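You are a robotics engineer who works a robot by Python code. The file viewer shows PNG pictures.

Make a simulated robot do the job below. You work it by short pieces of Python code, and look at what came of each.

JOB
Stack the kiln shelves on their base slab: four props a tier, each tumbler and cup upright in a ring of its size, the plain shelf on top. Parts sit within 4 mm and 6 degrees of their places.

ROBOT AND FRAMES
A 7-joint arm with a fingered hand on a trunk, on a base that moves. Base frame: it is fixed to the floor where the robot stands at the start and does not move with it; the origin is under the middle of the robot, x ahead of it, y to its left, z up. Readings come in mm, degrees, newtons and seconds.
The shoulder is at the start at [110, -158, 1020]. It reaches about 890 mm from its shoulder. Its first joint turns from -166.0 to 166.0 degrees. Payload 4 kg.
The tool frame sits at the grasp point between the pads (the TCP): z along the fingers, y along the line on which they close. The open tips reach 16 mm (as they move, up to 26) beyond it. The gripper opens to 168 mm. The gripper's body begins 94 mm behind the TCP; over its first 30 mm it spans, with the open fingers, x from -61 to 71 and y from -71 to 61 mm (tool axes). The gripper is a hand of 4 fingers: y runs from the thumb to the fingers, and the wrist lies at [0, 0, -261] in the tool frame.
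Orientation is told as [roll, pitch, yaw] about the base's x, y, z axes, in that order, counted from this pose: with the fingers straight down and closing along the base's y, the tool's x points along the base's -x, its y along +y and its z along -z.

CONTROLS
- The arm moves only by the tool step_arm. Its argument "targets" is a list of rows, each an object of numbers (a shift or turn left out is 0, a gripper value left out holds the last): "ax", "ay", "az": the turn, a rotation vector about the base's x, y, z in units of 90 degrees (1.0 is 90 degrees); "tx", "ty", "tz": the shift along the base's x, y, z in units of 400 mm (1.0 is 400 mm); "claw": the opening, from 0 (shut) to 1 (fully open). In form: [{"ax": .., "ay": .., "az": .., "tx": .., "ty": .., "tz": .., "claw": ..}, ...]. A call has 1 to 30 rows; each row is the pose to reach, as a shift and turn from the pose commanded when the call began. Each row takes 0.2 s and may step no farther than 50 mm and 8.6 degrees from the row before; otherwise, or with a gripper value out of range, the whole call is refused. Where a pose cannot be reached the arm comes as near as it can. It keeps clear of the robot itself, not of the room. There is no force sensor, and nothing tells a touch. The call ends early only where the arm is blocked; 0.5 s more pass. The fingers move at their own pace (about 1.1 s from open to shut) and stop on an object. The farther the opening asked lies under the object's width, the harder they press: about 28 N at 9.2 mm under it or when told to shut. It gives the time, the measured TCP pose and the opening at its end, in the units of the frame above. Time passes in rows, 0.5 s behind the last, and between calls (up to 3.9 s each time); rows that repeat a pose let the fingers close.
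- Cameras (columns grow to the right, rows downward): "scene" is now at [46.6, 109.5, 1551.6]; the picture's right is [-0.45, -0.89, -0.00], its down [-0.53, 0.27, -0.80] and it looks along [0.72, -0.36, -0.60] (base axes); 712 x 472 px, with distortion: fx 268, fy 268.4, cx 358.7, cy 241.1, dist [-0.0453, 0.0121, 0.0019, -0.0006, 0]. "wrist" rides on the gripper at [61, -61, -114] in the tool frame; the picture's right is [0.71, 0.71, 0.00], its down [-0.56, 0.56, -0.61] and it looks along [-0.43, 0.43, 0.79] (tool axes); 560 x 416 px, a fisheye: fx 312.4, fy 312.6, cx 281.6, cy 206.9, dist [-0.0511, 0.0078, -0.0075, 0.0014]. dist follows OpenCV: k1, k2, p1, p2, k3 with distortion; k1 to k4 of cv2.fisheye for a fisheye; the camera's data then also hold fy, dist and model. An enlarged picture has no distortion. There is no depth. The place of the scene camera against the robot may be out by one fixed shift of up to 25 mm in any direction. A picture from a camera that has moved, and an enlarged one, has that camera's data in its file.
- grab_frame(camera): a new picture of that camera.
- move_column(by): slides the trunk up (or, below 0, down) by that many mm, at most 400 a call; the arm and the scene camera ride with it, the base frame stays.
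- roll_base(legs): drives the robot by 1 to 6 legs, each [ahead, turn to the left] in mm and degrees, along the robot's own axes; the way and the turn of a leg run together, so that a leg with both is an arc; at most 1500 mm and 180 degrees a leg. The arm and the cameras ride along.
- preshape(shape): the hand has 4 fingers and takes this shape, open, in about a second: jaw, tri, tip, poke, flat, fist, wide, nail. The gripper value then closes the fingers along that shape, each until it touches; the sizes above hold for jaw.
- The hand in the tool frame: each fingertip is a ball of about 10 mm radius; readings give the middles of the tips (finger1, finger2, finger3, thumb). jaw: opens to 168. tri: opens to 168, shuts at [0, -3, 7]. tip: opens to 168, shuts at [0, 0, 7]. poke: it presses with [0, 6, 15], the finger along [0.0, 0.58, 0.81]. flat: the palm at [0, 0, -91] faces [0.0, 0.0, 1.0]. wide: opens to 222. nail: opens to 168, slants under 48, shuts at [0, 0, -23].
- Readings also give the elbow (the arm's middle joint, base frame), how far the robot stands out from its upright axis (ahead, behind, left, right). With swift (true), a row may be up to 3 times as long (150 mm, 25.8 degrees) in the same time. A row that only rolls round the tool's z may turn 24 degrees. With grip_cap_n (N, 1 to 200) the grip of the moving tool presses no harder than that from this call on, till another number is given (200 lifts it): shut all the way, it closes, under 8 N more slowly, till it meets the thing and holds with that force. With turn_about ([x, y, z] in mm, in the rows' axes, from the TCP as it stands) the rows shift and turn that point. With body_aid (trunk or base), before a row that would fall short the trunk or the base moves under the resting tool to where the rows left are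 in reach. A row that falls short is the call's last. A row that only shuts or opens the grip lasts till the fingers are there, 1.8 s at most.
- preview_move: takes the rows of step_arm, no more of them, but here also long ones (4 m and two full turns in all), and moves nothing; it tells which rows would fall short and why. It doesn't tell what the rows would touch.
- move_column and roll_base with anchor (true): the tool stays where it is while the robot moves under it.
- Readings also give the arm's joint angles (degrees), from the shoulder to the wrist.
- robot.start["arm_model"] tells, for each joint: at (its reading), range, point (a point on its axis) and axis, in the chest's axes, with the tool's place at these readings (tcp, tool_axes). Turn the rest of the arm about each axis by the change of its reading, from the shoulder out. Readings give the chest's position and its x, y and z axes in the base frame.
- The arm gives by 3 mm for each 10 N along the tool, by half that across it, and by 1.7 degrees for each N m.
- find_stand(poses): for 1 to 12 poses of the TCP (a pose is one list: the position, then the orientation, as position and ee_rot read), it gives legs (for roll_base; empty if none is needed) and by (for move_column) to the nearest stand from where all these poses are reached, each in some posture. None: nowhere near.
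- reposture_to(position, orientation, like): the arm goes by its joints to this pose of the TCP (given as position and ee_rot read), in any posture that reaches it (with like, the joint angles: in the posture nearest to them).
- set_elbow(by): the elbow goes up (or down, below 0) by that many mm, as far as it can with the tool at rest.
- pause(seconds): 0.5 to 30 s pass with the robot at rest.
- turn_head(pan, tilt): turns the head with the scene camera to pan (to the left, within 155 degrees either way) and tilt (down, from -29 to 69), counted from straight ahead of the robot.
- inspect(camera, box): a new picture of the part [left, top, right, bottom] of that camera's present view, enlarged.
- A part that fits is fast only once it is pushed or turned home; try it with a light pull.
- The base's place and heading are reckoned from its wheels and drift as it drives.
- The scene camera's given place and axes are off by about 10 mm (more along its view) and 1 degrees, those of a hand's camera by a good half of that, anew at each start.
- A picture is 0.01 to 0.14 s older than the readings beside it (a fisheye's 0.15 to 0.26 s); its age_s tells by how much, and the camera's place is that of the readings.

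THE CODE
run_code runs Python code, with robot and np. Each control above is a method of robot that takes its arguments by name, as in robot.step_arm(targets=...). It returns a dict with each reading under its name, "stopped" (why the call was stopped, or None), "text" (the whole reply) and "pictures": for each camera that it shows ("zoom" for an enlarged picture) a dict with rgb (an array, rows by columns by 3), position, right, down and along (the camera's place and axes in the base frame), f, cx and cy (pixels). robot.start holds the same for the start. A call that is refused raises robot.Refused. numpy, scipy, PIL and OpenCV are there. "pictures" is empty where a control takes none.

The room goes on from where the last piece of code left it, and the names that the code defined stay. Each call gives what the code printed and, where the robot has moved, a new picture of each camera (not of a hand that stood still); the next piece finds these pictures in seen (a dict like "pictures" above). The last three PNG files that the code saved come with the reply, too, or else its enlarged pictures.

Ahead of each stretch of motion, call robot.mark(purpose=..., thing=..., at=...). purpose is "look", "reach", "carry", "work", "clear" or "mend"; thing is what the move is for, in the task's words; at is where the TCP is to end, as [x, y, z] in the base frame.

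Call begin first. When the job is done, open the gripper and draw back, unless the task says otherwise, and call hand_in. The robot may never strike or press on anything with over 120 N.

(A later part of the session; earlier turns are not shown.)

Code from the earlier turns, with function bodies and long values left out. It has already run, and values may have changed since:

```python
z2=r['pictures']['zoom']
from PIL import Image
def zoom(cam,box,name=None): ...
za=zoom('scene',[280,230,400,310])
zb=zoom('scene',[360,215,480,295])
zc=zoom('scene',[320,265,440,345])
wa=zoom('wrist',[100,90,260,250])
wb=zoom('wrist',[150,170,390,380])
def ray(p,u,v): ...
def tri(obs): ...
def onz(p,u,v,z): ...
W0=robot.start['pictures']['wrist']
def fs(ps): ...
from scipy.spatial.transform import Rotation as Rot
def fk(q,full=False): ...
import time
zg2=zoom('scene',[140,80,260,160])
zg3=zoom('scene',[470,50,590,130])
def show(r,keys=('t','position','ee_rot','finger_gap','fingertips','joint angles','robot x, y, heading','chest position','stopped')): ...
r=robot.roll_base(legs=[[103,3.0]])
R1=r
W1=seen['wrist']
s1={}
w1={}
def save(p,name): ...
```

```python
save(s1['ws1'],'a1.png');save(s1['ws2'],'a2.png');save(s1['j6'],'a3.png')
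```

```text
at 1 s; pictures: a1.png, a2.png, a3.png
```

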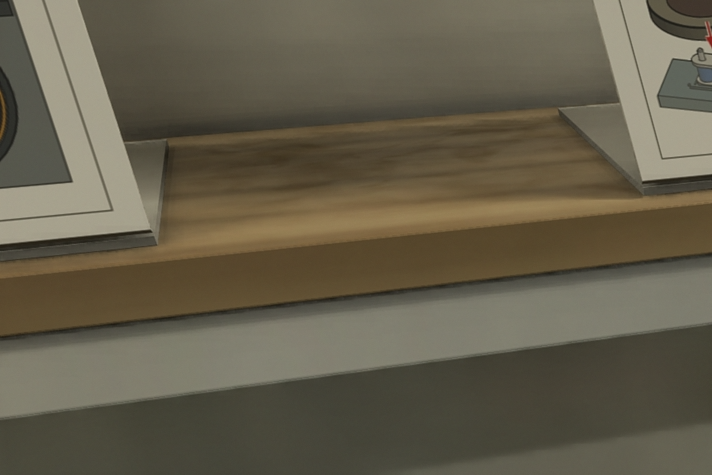

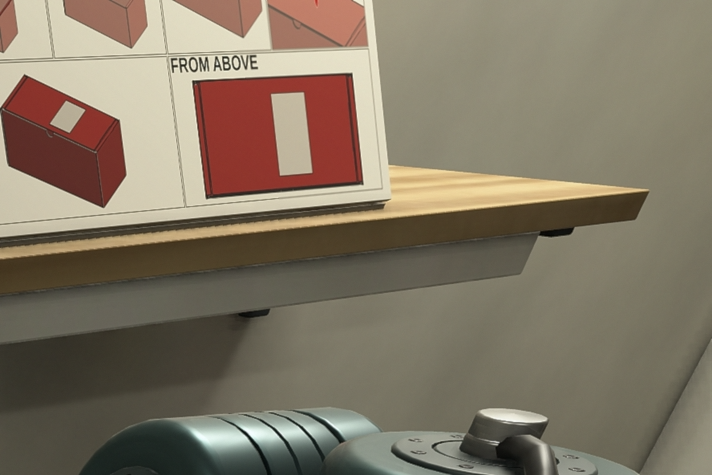

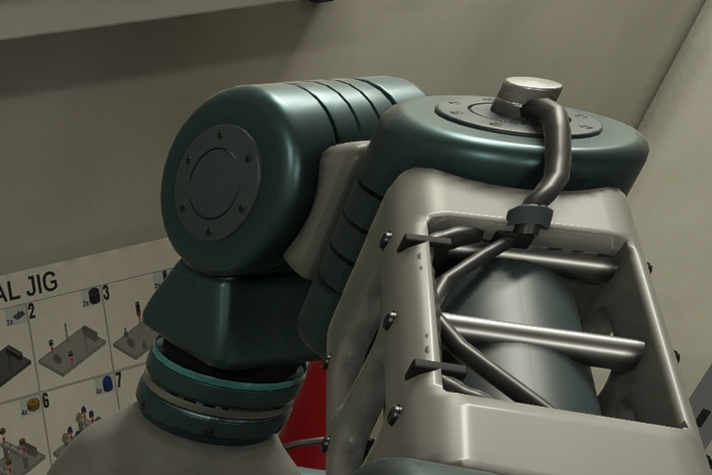

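```python
np.set_printoptions(precision=2,suppress=True,linewidth=170)
R0=np.diag([-1.,1,-1])
def Rof(e): return Rot.from_euler('xyz',e,degrees=True).as_matrix()@R0
def Eof(R): return Rot.from_matrix(R@R0).as_euler('xyz',degrees=True)
def camR(p):
    M=np.array([p['right'],p['down'],p['along']],float).T
    U,_,Vt=np.linalg.svd(M);return U@Vt
for r,W in ((robot.start,W0),(R1,W1)):
    Rt=Rof(r['ee_rot']);print(Rt.T@(W['position']-np.array(r['position'])), np.round(Rt.T@camR(W),4).T.tolist())
    cp=np.array(r['chest position']);ca=np.array(r['chest axes']).T
    p,Rf=fk(r['joint angles']);print('fk',cp+ca@p,Eof(ca@Rf), r['position'], 'cam in fk tool',(ca@Rf).T@(W['position']-cp-ca@p), np.round((ca@Rf).T@camR(W),4).T.tolist())
# wrist camera in the tool frame (nominal)
Wt=dict(W0);Wt['position']=np.array([61,-61,-114.]);Rt=Rof([0,0,0]);
for k in ('right','down','along'): Wt[k]=Rt.T@W0[k]
def onplane(p,u,v,ax,val):
    o,d=ray(p,u,v);return o+d*(val-o[ax])/d[ax]
for yy in(-9,-11,-13):
    print('f1 hub',onplane(Wt,85,142,1,yy),'thumb hub',onplane(Wt,466,143,0,-yy))
for nm,uv in dict(tip=(108,75),dist=(100,110),prox1=(85,200),prox2=(90,330),base=(110,380)).items(): print(nm,onplane(Wt,*uv,1,0))
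t1=zoom('wrist',[20,30,200,210]);t2=zoom('wrist',[10,200,226,416]);t3=zoom('wrist',[330,250,496,416])
save(np.hstack([t1['rgb'],t2['rgb'],t3['rgb']]),'a1.png')
```

```text
[  59.1  -58.7 -112.8] [[0.7069, 0.7073, 0.0012], [-0.5564, 0.5572, -0.6164], [-0.4366, 0.4351, 0.7874]]
fk [ 326.39 -355.22 1138.82] [0.01 0.01 0.01] [325.5, -356.3, 1138.7] cam in fk tool [  59.81  -59.76 -112.78] [[0.7069, 0.7074, 0.0001], [-0.5575, 0.5572, -0.6154], [-0.4354, 0.4349, 0.7882]]
[  61.02  -60.28 -113.  ] [[0.707, 0.7072, -0.0032], [-0.5598, 0.5569, -0.6135], [-0.4321, 0.4355, 0.7897]]
fk [ 446.34 -336.75 1138.72] [0.01 0.02 2.91] [448.3, -336.8, 1139.2] cam in fk tool [  59.32  -60.21 -113.46] [[0.7069, 0.7073, -0.0004], [-0.5586, 0.558, -0.6137], [-0.4339, 0.434, 0.7895]]
f1 hub [ 237.37   -9.   -313.22] thumb hub [   9.   -273.67 -364.72]
f1 hub [ 230.59  -11.   -305.56] thumb hub [  11.   -265.5  -355.08]
f1 hub [ 223.8  -13.  -297.9] thumb hub [  13.   -257.32 -345.44]
tip [ 171.88    0.   -309.15]
dist [ 223.09    0.   -342.26]
prox1 [ 593.8    -0.   -565.27]
prox2 [-418.29    0.     66.84]
base [-192.6     0.    -52.09]
at 1 s; pictures: a1.png
```

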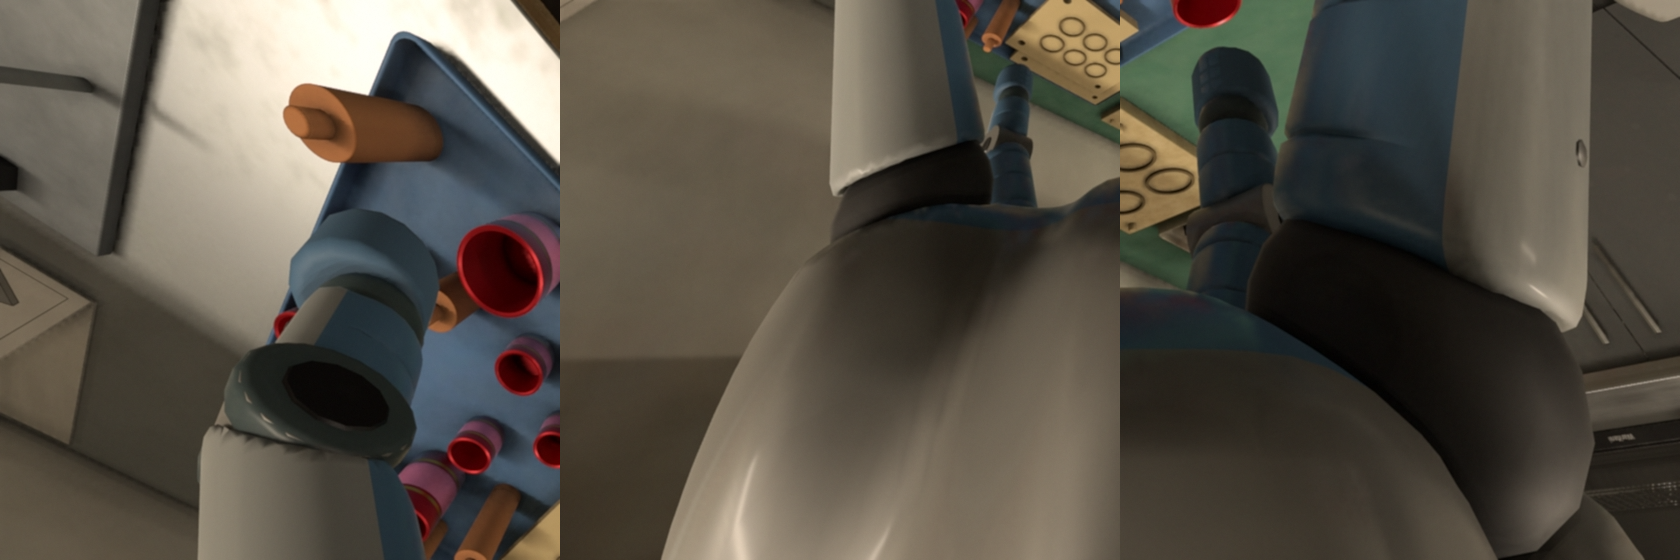

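```python
Wt['position']=np.array([60,-60,-113.])
for yy in(9,11,13):
    print('thumb hub',onplane(Wt,85,142,0,yy),'f1 hub',onplane(Wt,466,143,1,-yy))
for nm,uv in dict(tipend=(115,48),tip=(108,75),dist=(100,110),prox1=(85,200),prox2=(90,330),base=(110,385)).items(): print(nm,onplane(Wt,*uv,0,0))
for nm,uv in dict(o=(35,200),i=(115,200),o2=(48,340),i2=(143,335),to=(75,80),ti=(138,75),ho=(45,160),hi=(113,150)).items(): print(nm,onplane(Wt,*uv,0,0))
for nm,uv in dict(tip=(384,288),hub=(380,345),base=(378,385)).items(): print('f2',nm,onplane(Wt,*uv,0,0))
def proj(p,X):
    X=np.atleast_2d(X);c=(X-p['position'])@np.array([p['right'],p['down'],p['along']]).T
    if p.get('model')=='fisheye':
        r=np.hypot(c[:,0],c[:,1]);th=np.arctan2(r,c[:,2]);k=p['dist']
        td=th*(1+k[0]*th**2+k[1]*th**4+k[2]*th**6+k[3]*th**8);s=td/np.maximum(r,1e-9)
        return np.stack([p['f']*c[:,0]*s+p['cx'],p['fy']*c[:,1]*s+p['cy']],1)
    x,y=c[:,0]/c[:,2],c[:,1]/c[:,2]
    if p.get('model')=='radial':
        k=p['dist'];r2=x*x+y*y;s=1+k[0]*r2+k[1]*r2**2+k[4]*r2**3
        x,y=x*s+2*k[2]*x*y+k[3]*(r2+2*x*x),y*s+k[2]*(r2+2*y*y)+2*k[3]*x*y
    return np.stack([p['f']*x+p['cx'],p.get('fy',p['f'])*y+p['cy']],1)
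print(proj(Wt,np.array(R1['fingertips'])))
# wall shelf by the two stands
print('sheet foot',tri([(zg2,168,232),(s1['ws1'],158,244)]),tri([(zg2,616,186),(s1['ws1'],643,196)]),tri([(zg2,542,117),(s1['ws1'],559,109)]))
print('end',tri([(zg3,484,196),(s1['ws2'],649,190)]),tri([(zg3,475,222),(s1['ws2'],636,219)]),'lamp',tri([(zg3,374,272),(s1['ws2'],520,273)]),tri([(zg3,387,235),(s1['ws2'],539,234)]))
p,Rf,pts=fk(R1['joint angles'],True);cp=np.array(R1['chest position']);ca=np.array(R1['chest axes']).T
print(cp+pts@ca.T, proj(s1['j6'],cp+pts@ca.T)[4:],s1['j6']['f'])
```

```text
thumb hub [  9.   -75.04 -55.39] f1 hub [ 72.47  -9.   -52.88]
thumb hub [ 11.   -74.45 -57.65] f1 hub [ 71.98 -11.   -55.23]
thumb hub [ 13.   -73.86 -59.91] f1 hub [ 71.49 -13.   -57.59]
tipend [   0.   -104.65   15.53]
tip [  0.   -93.01  -7.4 ]
dist [  0.   -82.58 -28.51]
prox1 [  0.   -66.87 -62.18]
prox2 [  0.   -52.36 -90.36]
base [  0.   -45.33 -99.37]
o [  0.   -77.09 -71.65]
i [  0.   -60.27 -56.04]
o2 [  0.   -59.54 -97.18]
i2 [  0.   -41.2  -85.35]
to [  0.   -98.7  -24.08]
ti [  0.   -85.33   8.41]
ho [  0.   -82.36 -60.16]
hi [ -0.   -69.48 -40.32]
f2 tip [ 0.   87.3  -4.73]
f2 hub [  0.    65.45 -50.62]
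f2 base [  0.    56.73 -73.4 ]
[[440.47  63.8 ]
 [385.73 277.74]
 [178.15 277.42]
 [123.12  65.38]]
sheet foot (array([ 797.76,  209.32, 1423.58]), [0.6, 0.6]) (array([ 754.24,   46.88, 1433.93]), [0.1, 0.1]) (array([ 914.24,   57.9 , 1439.69]), [0.6, 0.6])
end (array([  808.38, -1174.3 ,  1438.06]), [0.1, 0.1]) (array([  808.21, -1175.2 ,  1421.37]), [0.0, 0.0]) lamp (array([  817.1 , -1090.55,  1392.72]), [0.1, 0.1]) (array([  810.11, -1079.48,  1417.3 ]), [0.2, 0.2])
[[ 162.47    4.54  939.78]
 [ 220.61 -151.03 1019.75]
 [ 220.63 -150.93 1099.55]
 [ 232.7  -164.44 1363.65]
 [ 372.86 -322.9  1399.55]
 [ 446.45 -336.78 1399.52]
 [ 446.42 -336.77 1329.52]] [[445.5  291.01]
 [283.57 218.69]
 [219.94 385.56]] 1191.0
at 1 s; pictures: none, as the robot has not moved
```

```python
src=r'''
import numpy as np, cv2
from scipy.spatial.transform import Rotation as Rot
from scipy.optimize import least_squares
from scipy.ndimage import map_coordinates, gaussian_filter
EZ=np.array([0,0,1.])
def rv(v): return Rot.from_rotvec(np.radians(v)).as_matrix()
def Rz(a):
    c,s=np.cos(np.radians(a)),np.sin(np.radians(a));return np.array([[c,-s,0],[s,c,0],[0,0,1]])
def oframe(P,n):
    R=Rz(P.get(n+'.yaw',0.))
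    if n+'.rx' in P: R=rv([P[n+'.rx'],P[n+'.ry'],0])@R
    z=P.get(n+'.z',None)
    if z is None: z=P['zf']
    return R,np.array([P[n+'.x'],P[n+'.y'],z])
CORN=[(1,1),(1,-1),(-1,-1),(-1,1)]
def prims(P,n):
    """primitives of object n: name -> (kind, ...)"""
    R,C=oframe(P,n);o={};L=lambda x,y,z:C+R@np.array([x,y,z])
    if n in('slab','ring','plain'):
        w,l=P['W']/2,P['L']/2;t=P['slab.t'] if n=='slab' else P['T']
        for i in range(4):
            a,b=CORN[i],CORN[(i+1)%4];nn=R@np.array([(a[0]+b[0])/2,(a[1]+b[1])/2,0])
            o['top%d'%i]=('line',L(a[0]*w,a[1]*l,0),L(b[0]*w,b[1]*l,0),None)
            o['bot%d'%i]=('line',L(a[0]*w,a[1]*l,-t),L(b[0]*w,b[1]*l,-t),nn)
            x,y=a[0]*P['a']/2,a[1]*P['b']/2
            if n=='slab':
                o['pegt%d'%i]=('circ',L(x,y,P['peg.h']),P['peg.r']-0.5,R,'far')
                o['pegb%d'%i]=('circ',L(x,y,0),P['peg.r'],R,'near')
                o['pegs%d'%i]=('sil',L(x,y,0),P['peg.h'],P['peg.r'],R)
            else: o['hole%d'%i]=('circ',L(x,y,0),P['hole.r'],R,'all')
        if n!='plain':
            k='rb' if n=='slab' else 'rs'
            cs=[(i*P[k+'.dx']/2,j*P[k+'.dy']/2) for i,j in CORN] if n=='slab' else [(i*P[k+'.dx']/2,j*P[k+'.dy']) for i in(1,-1) for j in(1,0,-1)]
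            for i,(x,y) in enumerate(cs):
                o['rot%d'%i]=('circ',L(x,y,P['ring.h']),P[k+'.ro'],R,'far')
                o['rit%d'%i]=('circ',L(x,y,P['ring.h']),P[k+'.ri'],R,'near')
                o['rob%d'%i]=('circ',L(x,y,0),P[k+'.ro'],R,'near')
                o['rib%d'%i]=('circ',L(x,y,0),P[k+'.ri'],R,'far')
    elif n[0] in 'TS':
        h=P['hT'] if n[0]=='T' else P['hS'];r=P['prop.r']
        o['sil']=('sil',L(0,0,3),h-6,r,R)
        o['bot']=('circ',L(0,0,P['bev.b']),r-P['bev.b'],R,'near')
        o['top']=('circ',L(0,0,h-0.3),r-0.3,R,'far')
        o['psil']=('sil',L(0,0,h+1),P['pin.h']-3,P['pin.r'],R)
        o['ptop']=('circ',L(0,0,h+P['pin.h']-0.4),P['pin.r']-0.4,R,'far')
    else:
        k='tum' if n[0]=='U' else 'cup';h,r=P[k+'.h'],P[k+'.r']
        o['sil']=('sil',L(0,0,4),h-7,r,R)
        o['bot']=('circ',L(0,0,P['bev.c']),r-P['bev.c'],R,'near')
        o['top']=('circ',L(0,0,h-0.4),r-0.4,R,'far')
        o['in']=('circ',L(0,0,h-0.3),r-P['wall'],R,'all')
    return o
def solids(P,n):
    R,C=oframe(P,n)
    if n in('slab','ring','plain'):
        t=P['slab.t'] if n=='slab' else P['T']
        return [('box',C-R[:,2]*t/2,R,np.array([P['W']/2,P['L']/2,t/2]))]
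    if n[0] in 'TS':
        h=P['hT'] if n[0]=='T' else P['hS']
        return [('cyl',C,R,P['prop.r'],h),('cyl',C+R[:,2]*h,R,P['pin.r'],P['pin.h'])]
    k='tum' if n[0]=='U' else 'cup'
    return [('cyl',C,R,P[k+'.r'],P[k+'.h'])]
def sdf(s,X):
    if s[0]=='box':
        q=np.abs((X-s[1])@s[2])-s[3]
        return np.linalg.norm(np.maximum(q,0),axis=-1)+np.minimum(q.max(-1),0)
    if s[0]=='cyl':
        l=(X-s[1])@s[2];q=np.stack([np.hypot(l[...,0],l[...,1])-s[3],np.abs(l[...,2]-s[4]/2)-s[4]/2],-1)
        return np.linalg.norm(np.maximum(q,0),axis=-1)+np.minimum(q.max(-1),0)
    if s[0]=='cap':
        a,b,r=s[1:];ab=b-a;t=np.clip(((X-a)@ab)/max(ab@ab,1e-9),0,1)
        return np.linalg.norm(X-a-t[...,None]*ab,axis=-1)-r
def ppts(pr,t):
    if pr[0]=='line': return pr[1]+np.outer(t,pr[2]-pr[1]),np.tile(pr[2]-pr[1],(len(t),1))
    if pr[0]=='circ':
        R=pr[3];e=np.outer(np.cos(t),R[:,0])+np.outer(np.sin(t),R[:,1])
        return pr[1]+pr[2]*e,np.cross(R[:,2],e)
    if pr[0]=='sil':
        R=pr[4];e=np.outer(np.cos(t[:,0]),R[:,0])+np.outer(np.sin(t[:,0]),R[:,1])
        return pr[1]+pr[3]*e+np.outer(t[:,1]*pr[2],R[:,2]),np.tile(R[:,2],(len(t),1))
def psample(pr,cam,step=3.):
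    if pr[0]=='line':
        if pr[3] is not None:
            v=cam-(pr[1]+pr[2])/2
            if pr[3]@v<0.15*np.linalg.norm(v): return np.zeros(0)
        return np.linspace(0.03,0.97,int(np.linalg.norm(pr[2]-pr[1])/step/1.5))
    if pr[0]=='circ':
        l=(cam-pr[1])@pr[3];a=np.arctan2(l[1],l[0]);n=max(10,int(np.pi*pr[2]/step));d=np.hypot(l[0],l[1])
        if pr[4]=='all': return a+np.linspace(0,2*np.pi,2*n,endpoint=False)
        al=np.arccos(min(1,pr[2]/d)) if d>pr[2] else 0
        if pr[4]=='near': return a+np.linspace(-1,1,n)*al*0.92 if al>0.5 else np.zeros(0)
        return a+np.pi+np.linspace(-1,1,n)*(np.pi-al)*0.94
    if pr[0]=='sil':
        l=(cam-pr[1])@pr[4];a=np.arctan2(l[1],l[0]);d=np.hypot(l[0],l[1])
        if d<pr[3]*1.3: return np.zeros((0,2))
        al=np.arccos(pr[3]/d);s=np.linspace(0.05,0.95,max(3,int(pr[2]/step)))
        return np.array([(a+k*al,u) for k in(-1,1) for u in s])
def campose(P,V):
    k=V['cam'];R=V['R'];C=V['C']
    C=C+R@np.array([P[k+'.tx'],P[k+'.ty'],P[k+'.tz']]);R=R@rv([P[k+'.rx'],P[k+'.ry'],P[k+'.rz']])
    v=V['id']
    if v+'.tx' in P:
        C=C+np.array([P[v+'.tx'],P[v+'.ty'],P[v+'.tz']]);R=rv([P[v+'.rx'],P[v+'.ry'],P[v+'.rz']])@R
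    if V.get('odo'):
        Q=Rz(P['odo.yaw']);C=Q@C+np.array([P['odo.x'],P['odo.y'],0]);R=Q@R
    return R,C
def tproj(tile,R,C,X):
    c=(X-C)@R
    return np.stack([tile['f']*c[:,0]/c[:,2]+tile['cx'],tile['f']*c[:,1]/c[:,2]+tile['cy']],1)
def visible(X,C,sol,own,marg=1.5):
    d=C-X;dist=np.linalg.norm(d,axis=1);d=d/dist[:,None];ok=np.ones(len(X),bool)
    s=np.concatenate([np.arange(4,60,2.),np.arange(60,330,4.)])
    Q=X[:,None,:]+d[:,None,:]*s[None,:,None];inr=s[None,:]<dist[:,None]-8
    for n,so in sol:
        if so[0]!='cap':
            rad=(np.linalg.norm(so[3]) if so[0]=='box' else so[3]+so[4])+5
            w=so[1]-X;pd=np.linalg.norm(w-(w*d).sum(1)[:,None]*d,axis=1)
            if (pd>rad).all(): continue
        m=-0.6 if (n==own or so[0]=='box') else marg
        ok&=~((sdf(so,Q)<m)&inr).any(1)
    return ok
def measure(P,V,objs,allobjs,win_mm=2.5,minwin=3,thr=2.5,only=None):
    R,C=campose(P,V);out=[]
    sol=[(n,s) for n in allobjs for s in solids(P,n)]
    if V.get('hand') is not None:
        sol+=[('hand',('cap',C+R@a,C+R@b,r)) for a,b,r in V['hand']]
    sol+=[('x',s) for s in V.get('extra',[])]
    for n in objs:
        for pn,pr in prims(P,n).items():
            if only and not only(n,pn): continue
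            t=psample(pr,C)
            if not len(t): continue
            X,T=ppts(pr,t);dep=(X-C)@R[:,2]
            if (dep<20).any(): continue
            left=np.ones(len(t),bool);vis=None
            for ti,tile in sorted(enumerate(V['tiles']),key=lambda a:-a[1]['f']):
                uv=tproj(tile,R,C,X);h,w=tile['rgb'].shape[:2]
                ok=left&(uv[:,0]>10)&(uv[:,0]<w-11)&(uv[:,1]>10)&(uv[:,1]<h-11)
                if not ok.any(): continue
                if vis is None: vis=visible(X,C,sol,n)
                ok&=vis;left&=~ok
                if not ok.any(): continue
                tu=tproj(tile,R,C,X+T/np.linalg.norm(T,axis=1)[:,None]*0.2)-uv;tu/=np.linalg.norm(tu,axis=1)[:,None]
                nu=np.stack([-tu[:,1],tu[:,0]],1)
                if 'g' not in tile: tile['g']=gaussian_filter(np.sqrt(tile['rgb'].astype(np.float32)/255)*255,(0.8,0.8,0))
                wpx=max(minwin,win_mm*tile['f']/dep.mean());s=np.arange(-np.ceil(wpx)-1,np.ceil(wpx)+1.01,0.5)
                idx=np.where(ok)[0];prof=0
                for e in(-1.5,0,1.5):
                    q=uv[idx,None,:]+nu[idx,None,:]*s[None,:,None]+e*tu[idx,None,:]
                    prof=prof+np.stack([map_coordinates(tile['g'][...,c],[q[...,1],q[...,0]],order=1,mode='nearest') for c in range(3)],-1)/3
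                g=np.linalg.norm(prof[:,2:]-prof[:,:-2],axis=-1);ss=s[1:-1]
                pk=np.zeros_like(g,bool);pk[:,1:-1]=(g[:,1:-1]>=g[:,2:])&(g[:,1:-1]>g[:,:-2])
                sc=g*pk*np.exp(-0.5*(ss/(0.7*wpx))**2);j=sc.argmax(1);ar=np.arange(len(idx))
                good=(g[ar,j]>thr)&pk[ar,j];j=np.clip(j,1,len(ss)-2)
                a,b,c=g[ar,j-1],g[ar,j],g[ar,j+1];off=ss[j]+0.5*np.clip(0.5*(a-c)/np.minimum(a-2*b+c,-1e-6),-1,1)
                idx=idx[good]
                if len(idx): out.append(dict(V=V,ti=ti,n=n,pn=pn,t=t[idx],nu=nu[idx],m=uv[idx]+nu[idx]*off[good,None],w=np.clip(b[good]/8,0.35,1)))
    return out
def eres(P,M,pts=()):
    pc={};cc={};r=[]
    for m in M:
        if m['n'] not in pc: pc[m['n']]=prims(P,m['n'])
        V=m['V']
        if V['id'] not in cc: cc[V['id']]=campose(P,V)
        X,_=ppts(pc[m['n']][m['pn']],m['t'])
        r.append(((tproj(V['tiles'][m['ti']],*cc[V['id']],X)-m['m'])*m['nu']).sum(1)*m['w'])
    for V,tile,fn,uv in pts:
        if V['id'] not in cc: cc[V['id']]=campose(P,V)
        r.append(tproj(tile,*cc[V['id']],fn(P)[None])[0]-uv)
    return np.concatenate(r)
def solve(P,free,M,pts=(),prior={},sig=1.5,fs=0.7,iters=6,quiet=False):
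    free=list(free);x=np.array([P[k] for k in free],float);Q=dict(P)
    pw=np.array([1/prior[k][1] if k in prior else 1e-3 for k in free]);pm=np.array([prior[k][0] if k in prior else P[k] for k in free])
    sizes=[len(m['t']) for m in M];offs=np.concatenate([[0],np.cumsum(sizes)]).astype(int)
    names={m['n'] for m in M};vids={m['V']['id'] for m in M}
    for it in range(iters):
        Q.update(zip(free,x));r=eres(Q,M,pts);J=np.zeros((len(r),len(x)))
        for i,k in enumerate(free):
            Q2=dict(Q);Q2[k]=Q[k]+1e-3;h=k.split('.')[0]
            if not pts and (h in vids or (h in names and k.split('.')[1] in('x','y','z','yaw','rx','ry'))):
                ii=[j for j,m in enumerate(M) if m['n']==h or m['V']['id']==h]
                rows=np.concatenate([np.arange(offs[j],offs[j+1]) for j in ii])
                J[rows,i]=(eres(Q2,[M[j] for j in ii])-r[rows])/1e-3
            else: J[:,i]=(eres(Q2,M,pts)-r)/1e-3
        dx=np.zeros(len(x))
        for k in range(6):
            rr=r+J@dx;w=1/(1+(rr/fs)**2)/sig**2
            H=J.T@(J*w[:,None])+np.diag(pw**2);dx=-np.linalg.solve(H,J.T@(w*r)+pw**2*(x-pm))
        x=x+dx
        if np.abs(dx).max()<0.02: break
    P.update(zip(free,map(float,x)));r=eres(P,M,pts);sd=dict(zip(free,np.sqrt(np.diag(np.linalg.inv(H)))))
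    if not quiet: print('n',len(r),'median|r|',round(float(np.median(np.abs(r))),2),'>1.5px',round(float((np.abs(r)>1.5).mean()),2))
    return sd
def draw(P,V,ti,objs,M=None,scale=1):
    tile=V['tiles'][ti];R,C=campose(P,V);im=cv2.resize(tile['rgb'],None,fx=scale,fy=scale,interpolation=cv2.INTER_CUBIC)
    for n in objs:
        for pn,pr in prims(P,n).items():
            t=psample(pr,C,2.)
            if not len(t): continue
            X,_=ppts(pr,t)
            if (((X-C)@R[:,2])<10).any(): continue
            for u,v in (tproj(tile,R,C,X)+0.5)*scale-0.5:
                if 0<=u<im.shape[1]-1 and 0<=v<im.shape[0]-1: im[int(round(v)),int(round(u))]=(0,255,0)
    return im
'''
open('fitlib.py','w').write(src);exec(src)
def mkview(id,cam,tiles,odo=False,hand=None):
    return dict(id=id,cam=cam,tiles=list(tiles),R=camR(tiles[0]),C=np.array(tiles[0]['position'],float),odo=odo,hand=hand)
P=dict(W=182,L=240,T=10,a=140,b=198,hT=105,hS=64,zf=872,wall=3)
P.update({'slab.t':16,'peg.h':8,'peg.r':5.5,'hole.r':6.5,'ring.h':3,'rb.dx':72,'rb.dy':76,'rb.ro':33,'rb.ri':29,'rs.dx':58,'rs.dy':54,'rs.ro':24,'rs.ri':20,
 'prop.r':14,'pin.r':5.5,'pin.h':18,'bev.b':0.5,'bev.c':0.7,'tum.h':85,'tum.r':27,'cup.h':50,'cup.r':19,
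 'slab.x':770,'slab.y':200,'slab.z':882,'slab.yaw':3.5,'ring.x':675,'ring.y':-160,'ring.z':910,'ring.yaw':3.5,'plain.x':722,'plain.y':-120,'plain.z':900,'plain.yaw':3.5,'odo.x':0,'odo.y':0,'odo.yaw':0})
for k in('scene','wrist'):
    for a in('tx','ty','tz','rx','ry','rz'): P[k+'.'+a]=0.
init=dict(T1=(528,-166),T2=(548,-324),T3=(715,-318),T4=(500,-540),S1=(480,-177),S2=(487,-365),S3=(567,-454),S4=(808,-344),U1=(498,-84),U2=(478,-238),U3=(503,-436),U4=(742,-382),
 C1=(768,-491),C2=(665,-512),C3=(581,-499),C4=(662,-371),C5=(602,-324),C6=(566,-387))
for n,(x,y) in init.items(): P[n+'.x']=x;P[n+'.y']=y
SMALL=list(init);ALL=['slab','ring','plain']+SMALL
Vs0=mkview('vs0','scene',[za,zb,zc,z2],True);Vw0=mkview('vw0','wrist',[wa,wb],True)
Vs1=mkview('vs1','scene',[s1[k] for k in('slab','shelf','far','near')]);Vw1=mkview('vw1','wrist',[w1[k] for k in 'abcde'])
def loc(n,f): 
    def g(P):
        R,C=oframe(P,n);return C+R@np.array(f(P),float)
    return g
hole=lambda n,i:loc(n,lambda P:(CORN[i][0]*P['a']/2,CORN[i][1]*P['b']/2,P['peg.h'] if n=='slab' else 0))
corn=lambda n,i:loc(n,lambda P:(CORN[i][0]*P['W']/2,CORN[i][1]*P['L']/2,0))
tip=lambda n:loc(n,lambda P:(0,0,{'T':P['hT']+P['pin.h'],'S':P['hS']+P['pin.h'],'U':P['tum.h'],'C':P['cup.h']}[n[0]]))
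sh=lambda n:loc(n,lambda P:(0,0,{'T':P['hT'],'S':P['hS']}[n[0]]))
ft=lambda n:loc(n,lambda P:(0,0,0))
rb=lambda i:loc('slab',lambda P:(CORN[i][0]*P['rb.dx']/2,CORN[i][1]*P['rb.dy']/2,P['ring.h']/2))
rs=lambda i,j:loc('ring',lambda P:(i*P['rs.dx']/2,j*P['rs.dy'],P['ring.h']/2))
pts=[]
def add(V,tile,L):
    for fn,u,v in L: pts.append((V,tile,fn,np.array([u,v],float)))
add(Vs1,s1['slab'],[(corn('slab',0),91,183),(corn('slab',1),534,40),(corn('slab',2),623,266),(corn('slab',3),109,461),(hole('slab',0),132,185),(hole('slab',1),504,64),(hole('slab',2),568,238),(hole('slab',3),152,393),(rb(0),261,194),(rb(1),409,144),(rb(2),438,246),(rb(3),280,303)])
add(Vs1,s1['shelf'],[(corn('ring',0),124,189),(corn('ring',1),496,56),(corn('ring',2),681,260),(corn('ring',3),264,438),(hole('ring',0),176,199),(hole('ring',1),484,89),(hole('ring',2),622,245),(hole('ring',3),286,385),(hole('plain',0),87,178),(hole('plain',1),392,72),(hole('plain',3),182,355),(rs(1,1),277,219),(rs(1,0),369,185),(rs(1,-1),457,151),(rs(-1,1),327,295),(rs(-1,0),423,258),(rs(-1,-1),513,221)])
add(Vs1,s1['far'],[(tip('S4'),56,76),(tip('T3'),106,121),(sh('T3'),102,146),(ft('T3'),86,275),(tip('U4'),167,116),(ft('U4'),152,219),(tip('C1'),279,95),(ft('C1'),270,145),(tip('C4'),219,245),(ft('C4'),211,300),(tip('C5'),214,338),(ft('C5'),203,394),(tip('T2'),301,310),(sh('T2'),294,337),(tip('S3'),460,272),(ft('S3'),428,370),(tip('C3'),487,271),(tip('U3'),521,354),(tip('T4'),677,247),(sh('T4'),666,273),(ft('T4'),609,405),(tip('S2'),430,427),(tip('C6'),346,347)])
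add(Vs1,s1['near'],[(tip('T1'),246,136),(sh('T1'),242,163),(ft('T1'),227,303),(tip('S1'),315,269),(sh('S1'),311,294),(ft('S1'),298,373),(tip('U1'),110,304),(ft('U1'),103,420),(tip('U2'),433,215),(tip('S2'),636,122),(ft('S2'),602,223)])
add(Vs0,zb,[(tip('C2'),413,158),(tip('C1'),296,88),(tip('S4'),86,75),(tip('T3'),125,106),(tip('T2'),294,262),(tip('S2'),415,365),(tip('U4'),188,106)])
add(Vs0,z2,[(corn('slab',0),121,199),(corn('slab',1),500,72),(corn('slab',2),577,244),(corn('slab',3),143,415)])
add(Vs0,zc,[(tip('T1'),289,87),(tip('S1'),355,205),(tip('U1'),166,240),(tip('U2'),463,155)])
add(Vw1,w1['a'],[(tip('T4'),95,104),(tip('U3'),364,300),(tip('S2'),502,386),(tip('C6'),387,435)])
add(Vw1,w1['b'],[(tip('C6'),307,115),(tip('C4'),210,276),(tip('C5'),375,265),(tip('T2'),436,287),(sh('T2'),444,259),(tip('T3'),199,514),(tip('S2'),476,47)])
add(Vw1,w1['c'],[(hole('ring',2),243,105),(hole('ring',1),101,236),(hole('ring',0),337,372),(hole('ring',3),484,280),(hole('plain',1),110,286),(hole('plain',0),328,406),(corn('slab',2),504,372),(corn('slab',1),347,461),(tip('T1'),497,238)])
add(Vw1,w1['d'],[(tip('U2'),168,228),(tip('U1'),363,494),(tip('S1'),263,324),(tip('T1'),193,488)])
add(Vw0,wb,[(hole('ring',2),149,193),(hole('ring',3),325,290),(hole('ring',0),237,348),(corn('slab',2),358,343),(corn('slab',1),261,400),(corn('slab',0),391,461),(tip('U1'),403,274),(tip('U2'),281,163),(tip('T1'),305,284),(tip('S1'),339,200)])
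add(Vw0,wa,[(tip('T2'),317,522),(tip('S2'),338,327),(tip('C6'),220,362),(tip('U3'),163,252)])
PRI={}
for a in 'xyz':
    PRI['scene.t'+a]=(0,15);PRI['scene.r'+a]=(0,0.8);PRI['wrist.t'+a]=(0,4);PRI['wrist.r'+a]=(0,0.5)
PRI.update({'odo.x':(0,2),'odo.y':(0,1.5),'odo.yaw':(0,0.2)})
def addview(V,st=0.6,sr=0.1):
    for a in 'xyz':
        P[V['id']+'.t'+a]=0.;P[V['id']+'.r'+a]=0.;PRI[V['id']+'.t'+a]=(0,st);PRI[V['id']+'.r'+a]=(0,sr)
for V in(Vs0,Vs1,Vw0,Vw1): addview(V)
for k in('peg.h','ring.h','pin.h'): PRI[k]=(P[k],2)
fixed=['T','wall','slab.t','peg.r','hole.r','rb.ro','rb.ri','rs.ro','rs.ri','prop.r','pin.r','bev.b','bev.c','tum.r','cup.r']
sd=solve(P,[k for k in P if k not in fixed],[],pts,PRI,sig=1.5,fs=3)
print({k:(round(v,2),round(float(sd.get(k,0)),2)) for k,v in P.items()})
save(draw(P,Vs1,0,ALL),'a1.png');save(draw(P,Vs1,2,ALL),'a2.png');save(np.hstack([draw(P,Vw1,1,ALL),draw(P,Vw1,2,ALL)]),'a3.png')
```

```text
n 232 median|r| 0.42 >1.5px 0.1
{'W': (188.27, 2.85), 'L': (248.23, 3.62), 'T': (10, 0.0), 'a': (143.31, 2.19), 'b': (202.89, 2.96), 'hT': (104.52, 1.67), 'hS': (59.98, 1.2), 'zf': (860.21, 7.13), 'wall': (3, 0.0), 'slab.t': (16, 0.0), 'peg.h': (9.07, 0.71), 'peg.r': (5.5, 0.0), 'hole.r': (6.5, 0.0), 'ring.h': (4.12, 0.89), 'rb.dx': (79.98, 1.64), 'rb.dy': (79.85, 1.4), 'rb.ro': (33, 0.0), 'rb.ri': (29, 0.0), 'rs.dx': (61.36, 1.23), 'rs.dy': (57.71, 0.94), 'rs.ro': (24, 0.0), 'rs.ri': (20, 0.0), 'prop.r': (14, 0.0), 'pin.r': (5.5, 0.0), 'pin.h': (19.12, 0.59), 'bev.b': (0.5, 0.0), 'bev.c': (0.7, 0.0), 'tum.h': (86.42, 1.44), 'tum.r': (27, 0.0), 'cup.h': (45.26, 0.98), 'cup.r': (19, 0.0), 'slab.x': (778.03, 8.19), 'slab.y': (210.78, 9.31), 'slab.z': (874.32, 7.22), 'slab.yaw': (3.05, 0.39), 'ring.x': (687.33, 6.34), 'ring.y': (-152.94, 5.31), 'ring.z': (898.07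, 6.74), 'ring.yaw': (3.29, 0.4), 'plain.x': (735.23, 6.99), 'plain.y': (-114.27, 5.76), 'plain.z': (886.98, 7.0), 'plain.yaw': (3.32, 0.46), 'odo.x': (0.63, 1.67), 'odo.y': (0.04, 1.08), 'odo.yaw': (-0.19, 0.09), 'scene.tx': (-5.91, 6.82), 'scene.ty': (9.55, 4.63), 'scene.tz': (-0.17, 8.18), 'scene.rx': (-0.11, 0.17), 'scene.ry': (-0.21, 0.32), 'scene.rz': (0.25, 0.25), 'wrist.tx': (-0.42, 3.92), 'wrist.ty': (0.2, 3.89), 'wrist.tz': (-0.55, 3.87), 'wrist.rx': (-0.15, 0.17), 'wrist.ry': (-0.18, 0.28), 'wrist.rz': (-0.14, 0.32), 'T1.x': (534.25, 4.84), 'T1.y': (-158.36, 4.94), 'T2.x': (554.47, 4.85), 'T2.y': (-319.74, 4.19), 'T3.x': (724.72, 6.65), 'T3.y': (-312.77, 4.68), 'T4.x': (512.16, 4.71), 'T4.y': (-528.11, 4.96), 'S1.x': (485.99, 4.53), 'S1.y': (-170.49, 4.8), 'S2.x': (494.52, 4.45), 'S2.y': (-362.2, 4.1), 'S3.x': (575.27, 5.19), 'S3.y': (-453.7, 4.63), 'S4.x': (823.75, 7.99), 'S4.y': (-342.75, 5.12), 'U1.x': (503.2, 4.83), 'U1.y': (-74.76, 5.66), 'U2.x': (484.42, 4.44), 'U2.y': (-232.05, 4.39), 'U3.x': (509.15, 4.61), 'U3.y': (-432.93, 4.34), 'U4.x': (751.77, 7.05), 'U4.y': (-379.31, 4.86), 'C1.x': (783.1, 7.51), 'C1.y': (-495.36, 5.46), 'C2.x': (678.21, 6.43), 'C2.y': (-515.1, 5.39), 'C3.x': (593.71, 5.47), 'C3.y': (-500.61, 5.06), 'C4.x': (675.44, 6.13), 'C4.y': (-370.83, 4.57), 'C5.x': (613.6, 5.46), 'C5.y': (-323.1, 4.37), 'C6.x': (577.95, 5.13), 'C6.y': (-386.14, 4.32), 'vs0.tx': (0.1, 0.57), 'vs0.rx': (0.01, 0.08), 'vs0.ty': (0.22, 0.57), 'vs0.ry': (-0.02, 0.08), 'vs0.tz': (0.04, 0.56), 'vs0.rz': (0.03, 0.08), 'vs1.tx': (-0.1, 0.57), 'vs1.rx': (-0.01, 0.08), 'vs1.ty': (-0.21, 0.57), 'vs1.ry': (0.02, 0.08), 'vs1.tz': (-0.05, 0.56), 'vs1.rz': (-0.03, 0.08), 'vw0.tx': (-0.05, 0.57), 'vw0.rx': (-0.01, 0.09), 'vw0.ty': (-0.21, 0.57), 'vw0.ry': (-0.01, 0.09), 'vw0.tz':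 (0.02, 0.55), 'vw0.rz': (-0.04, 0.09), 'vw1.tx': (0.04, 0.57), 'vw1.rx': (0.01, 0.09), 'vw1.ty': (0.2, 0.57), 'vw1.ry': (-0.01, 0.09), 'vw1.tz': (-0.01, 0.55), 'vw1.rz': (0.04, 0.09)}
at 1 s; pictures: a1.png, a2.png, a3.png
```

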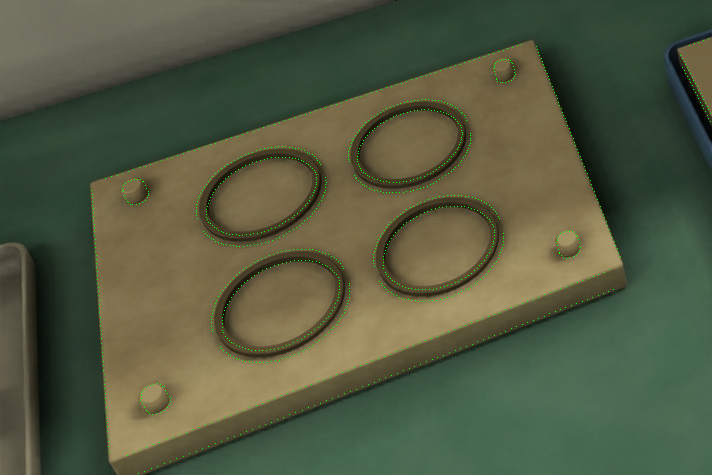

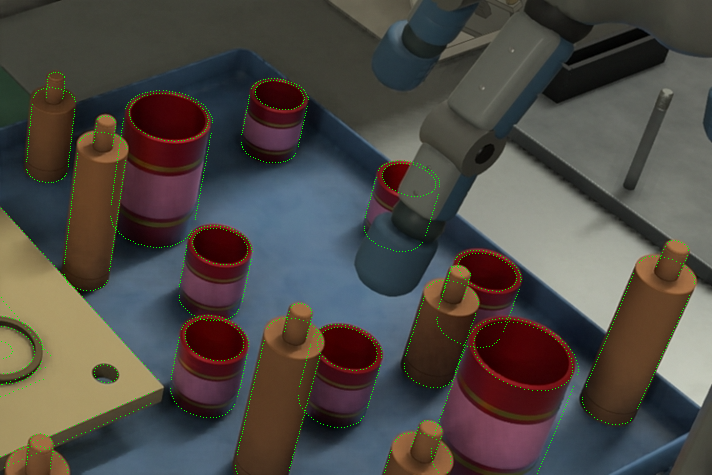

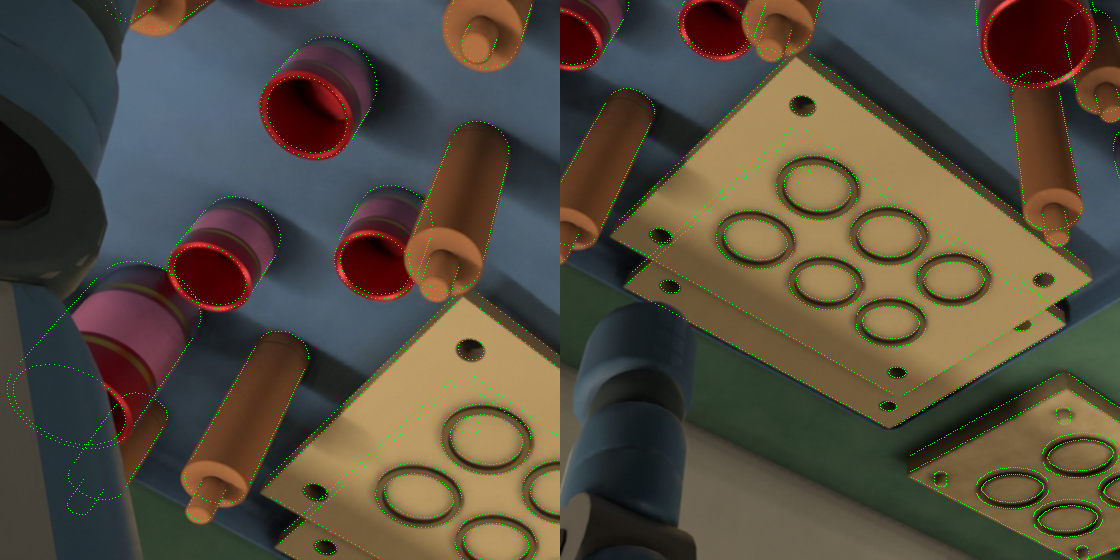

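```python
FB=np.array([45.,-101]);FL1,FL2=55.,65.
def fchain(s):
    a1=np.radians(31+(-6-31)*s);a2=np.radians(18+(-27-18)*s)
    K=FB+FL1*np.array([np.sin(a1),np.cos(a1)]);T=K+FL2*np.array([np.sin(a2),np.cos(a2)]);return K,T
for s in(-0.4,-0.15,0,0.25,0.5,0.75,0.85,1): print(s,*fchain(s))
_ss=np.linspace(1.2,-0.6,100);_rr=np.array([fchain(s)[1][0] for s in _ss])
FD=np.array([[1,0,0],[0,1,0],[-1,0,0],[0,-1,0.]])
def handcaps(rs,pad=0.):
    """capsules in the tool frame for tip radii rs (f1,f2,f3,thumb)"""
    o=[]
    for d,r in zip(FD,np.broadcast_to(rs,4)):
        K,T=fchain(np.interp(r,_rr,_ss));f=lambda p:d*p[0]+np.array([0,0,p[1]])
        o+=[(f(T),f(K),10.5+pad),(f(K),f(FB),13+pad)]
    o.append((np.array([0,0,-135.]),np.array([0,0,-140.]),55+pad))
    return o
MC=np.array([60,-60,-113.]);MR=np.array([[0.7069,0.7073,0],[-0.558,0.5576,-0.6146],[-0.4347,0.4345,0.7888]]).T
U,_,Vt=np.linalg.svd(MR);MR=U@Vt
def handincam(rs): return [((a-MC)@MR,(b-MC)@MR,r) for a,b,r in handcaps(rs,3)[:-1]]
def handworld(p,R,rs,pad=0): return [('cap',p+R@a,p+R@b,r) for a,b,r in handcaps(rs,pad)]
Vw0['hand']=Vw1['hand']=handincam(94)
Vs0['extra']=handworld(np.array(robot.start['position']),Rof([0,0,0]),94,8);Vs1['extra']=handworld(np.array(R1['position']),Rof(R1['ee_rot']),94,8)
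P.update({'tum.r':25.5,'cup.r':18,'rb.ro':31.5,'rb.ri':27.7,'rs.ro':23.5,'rs.ri':19.7,'peg.r':5,'pin.r':5,'wall':2.5})
VIEWS=[Vs0,Vs1,Vw0,Vw1]
for k in('peg.h','ring.h','pin.h'): PRI.pop(k,None)
PRI['bev.b']=(0.5,0.3);PRI['bev.c']=(0.7,0.3)
t=time.time()
for win in(2,1.2):
    M=[m for V in VIEWS for m in measure(P,V,ALL,ALL,win,2.5)]
    sd=solve(P,list(P),M,(),PRI,sig=2,iters=3)
print(time.time()-t)
def pp(f=lambda k:True): print(', '.join(f'{k} {v:.2f}±{sd.get(k,0):.2f}' for k,v in P.items() if f(k)))
pp(lambda k:k[0]!='v')
save(draw(P,Vs1,0,ALL),'a1.png');save(draw(P,Vs1,2,ALL),'a2.png');save(np.hstack([draw(P,Vw1,1,ALL),draw(P,Vw1,2,ALL)]),'a3.png')
```

```text
-0.4 [ 84.43 -62.66] [122.64 -10.07]
-0.15 [ 77.75 -56.82] [104.97   2.21]
0 [ 73.33 -53.86] [93.41  7.96]
0.25 [ 65.38 -49.92] [73.02 14.63]
0.5 [ 56.9 -47.3] [51.8 17.5]
0.75 [ 48.12 -46.09] [30.47 16.47]
0.85 [ 44.57 -46.  ] [22.07 14.98]
1 [ 39.25 -46.3 ] [ 9.74 11.61]
n 13285 median|r| 0.29 >1.5px 0.13
n 13404 median|r| 0.26 >1.5px 0.05
33.99813508987427
W 190.61±2.64, L 250.37±3.46, T 11.60±0.23, a 144.45±2.00, b 204.35±2.82, hT 105.46±1.47, hS 60.43±0.88, zf 857.21±6.92, wall 3.36±0.07, slab.t 18.23±0.30, peg.h 8.10±0.32, peg.r 5.86±0.14, hole.r 7.17±0.12, ring.h 3.89±0.12, rb.dx 80.28±1.12, rb.dy 80.26±1.11, rb.ro 31.17±0.44, rb.ri 27.54±0.39, rs.dx 62.19±0.86, rs.dy 58.10±0.80, rs.ro 24.18±0.34, rs.ri 20.45±0.29, prop.r 14.99±0.21, pin.r 5.99±0.10, pin.h 18.75±0.33, bev.b 0.06±0.10, bev.c 0.58±0.10, tum.h 87.86±1.23, tum.r 26.20±0.36, cup.h 45.69±0.68, cup.r 19.17±0.27, slab.x 781.66±7.82, slab.y 215.58±8.98, slab.z 872.59±6.75, slab.yaw 2.99±0.36, ring.x 690.67±6.07, ring.y -151.27±5.11, ring.z 894.63±6.50, ring.yaw 3.23±0.36, plain.x 739.57±6.64, plain.y -112.22±5.53, plain.z 882.64±6.63, plain.yaw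 3.23±0.37, odo.x 0.46±1.65, odo.y -0.39±0.92, odo.yaw -0.13±0.07, scene.tx -10.30±6.60, scene.ty 7.84±4.12, scene.tz -3.27±7.86, scene.rx -0.25±0.08, scene.ry -0.10±0.30, scene.rz 0.27±0.23, wrist.tx -0.76±3.92, wrist.ty -0.08±3.89, wrist.tz -0.48±3.86, wrist.rx -0.07±0.08, wrist.ry -0.13±0.23, wrist.rz -0.05±0.29, T1.x 536.05±4.69, T1.y -156.30±4.78, T2.x 556.69±4.70, T2.y -319.23±4.08, T3.x 728.31±6.35, T3.y -312.45±4.54, T4.x 513.50±4.55, T4.y -529.27±4.76, S1.x 487.13±4.36, S1.y -168.28±4.63, S2.x 495.64±4.28, S2.y -362.20±3.98, S3.x 577.65±4.92, S3.y -454.36±4.41, S4.x 828.52±7.49, S4.y -342.64±4.88, U1.x 504.95±4.65, U1.y -72.11±5.46, U2.x 485.87±4.27, U2.y -230.61±4.25, U3.x 512.04±4.42, U3.y -433.70±4.19, U4.x 753.55±6.63, U4.y -377.90±4.64, C1.x 785.35±7.04, C1.y -494.95±5.19, C2.x 679.92±5.93, C2.y -515.18±5.00, C3.x 595.81±5.13, C3.y -502.01±4.72, C4.x 678.27±5.81, C4.y -370.81±4.39, C5.x 615.58±5.20, C5.y -322.32±4.21, C6.x 579.73±4.89, C6.y -386.40±4.17
at 1 s; pictures: a1.png, a2.png, a3.png
```

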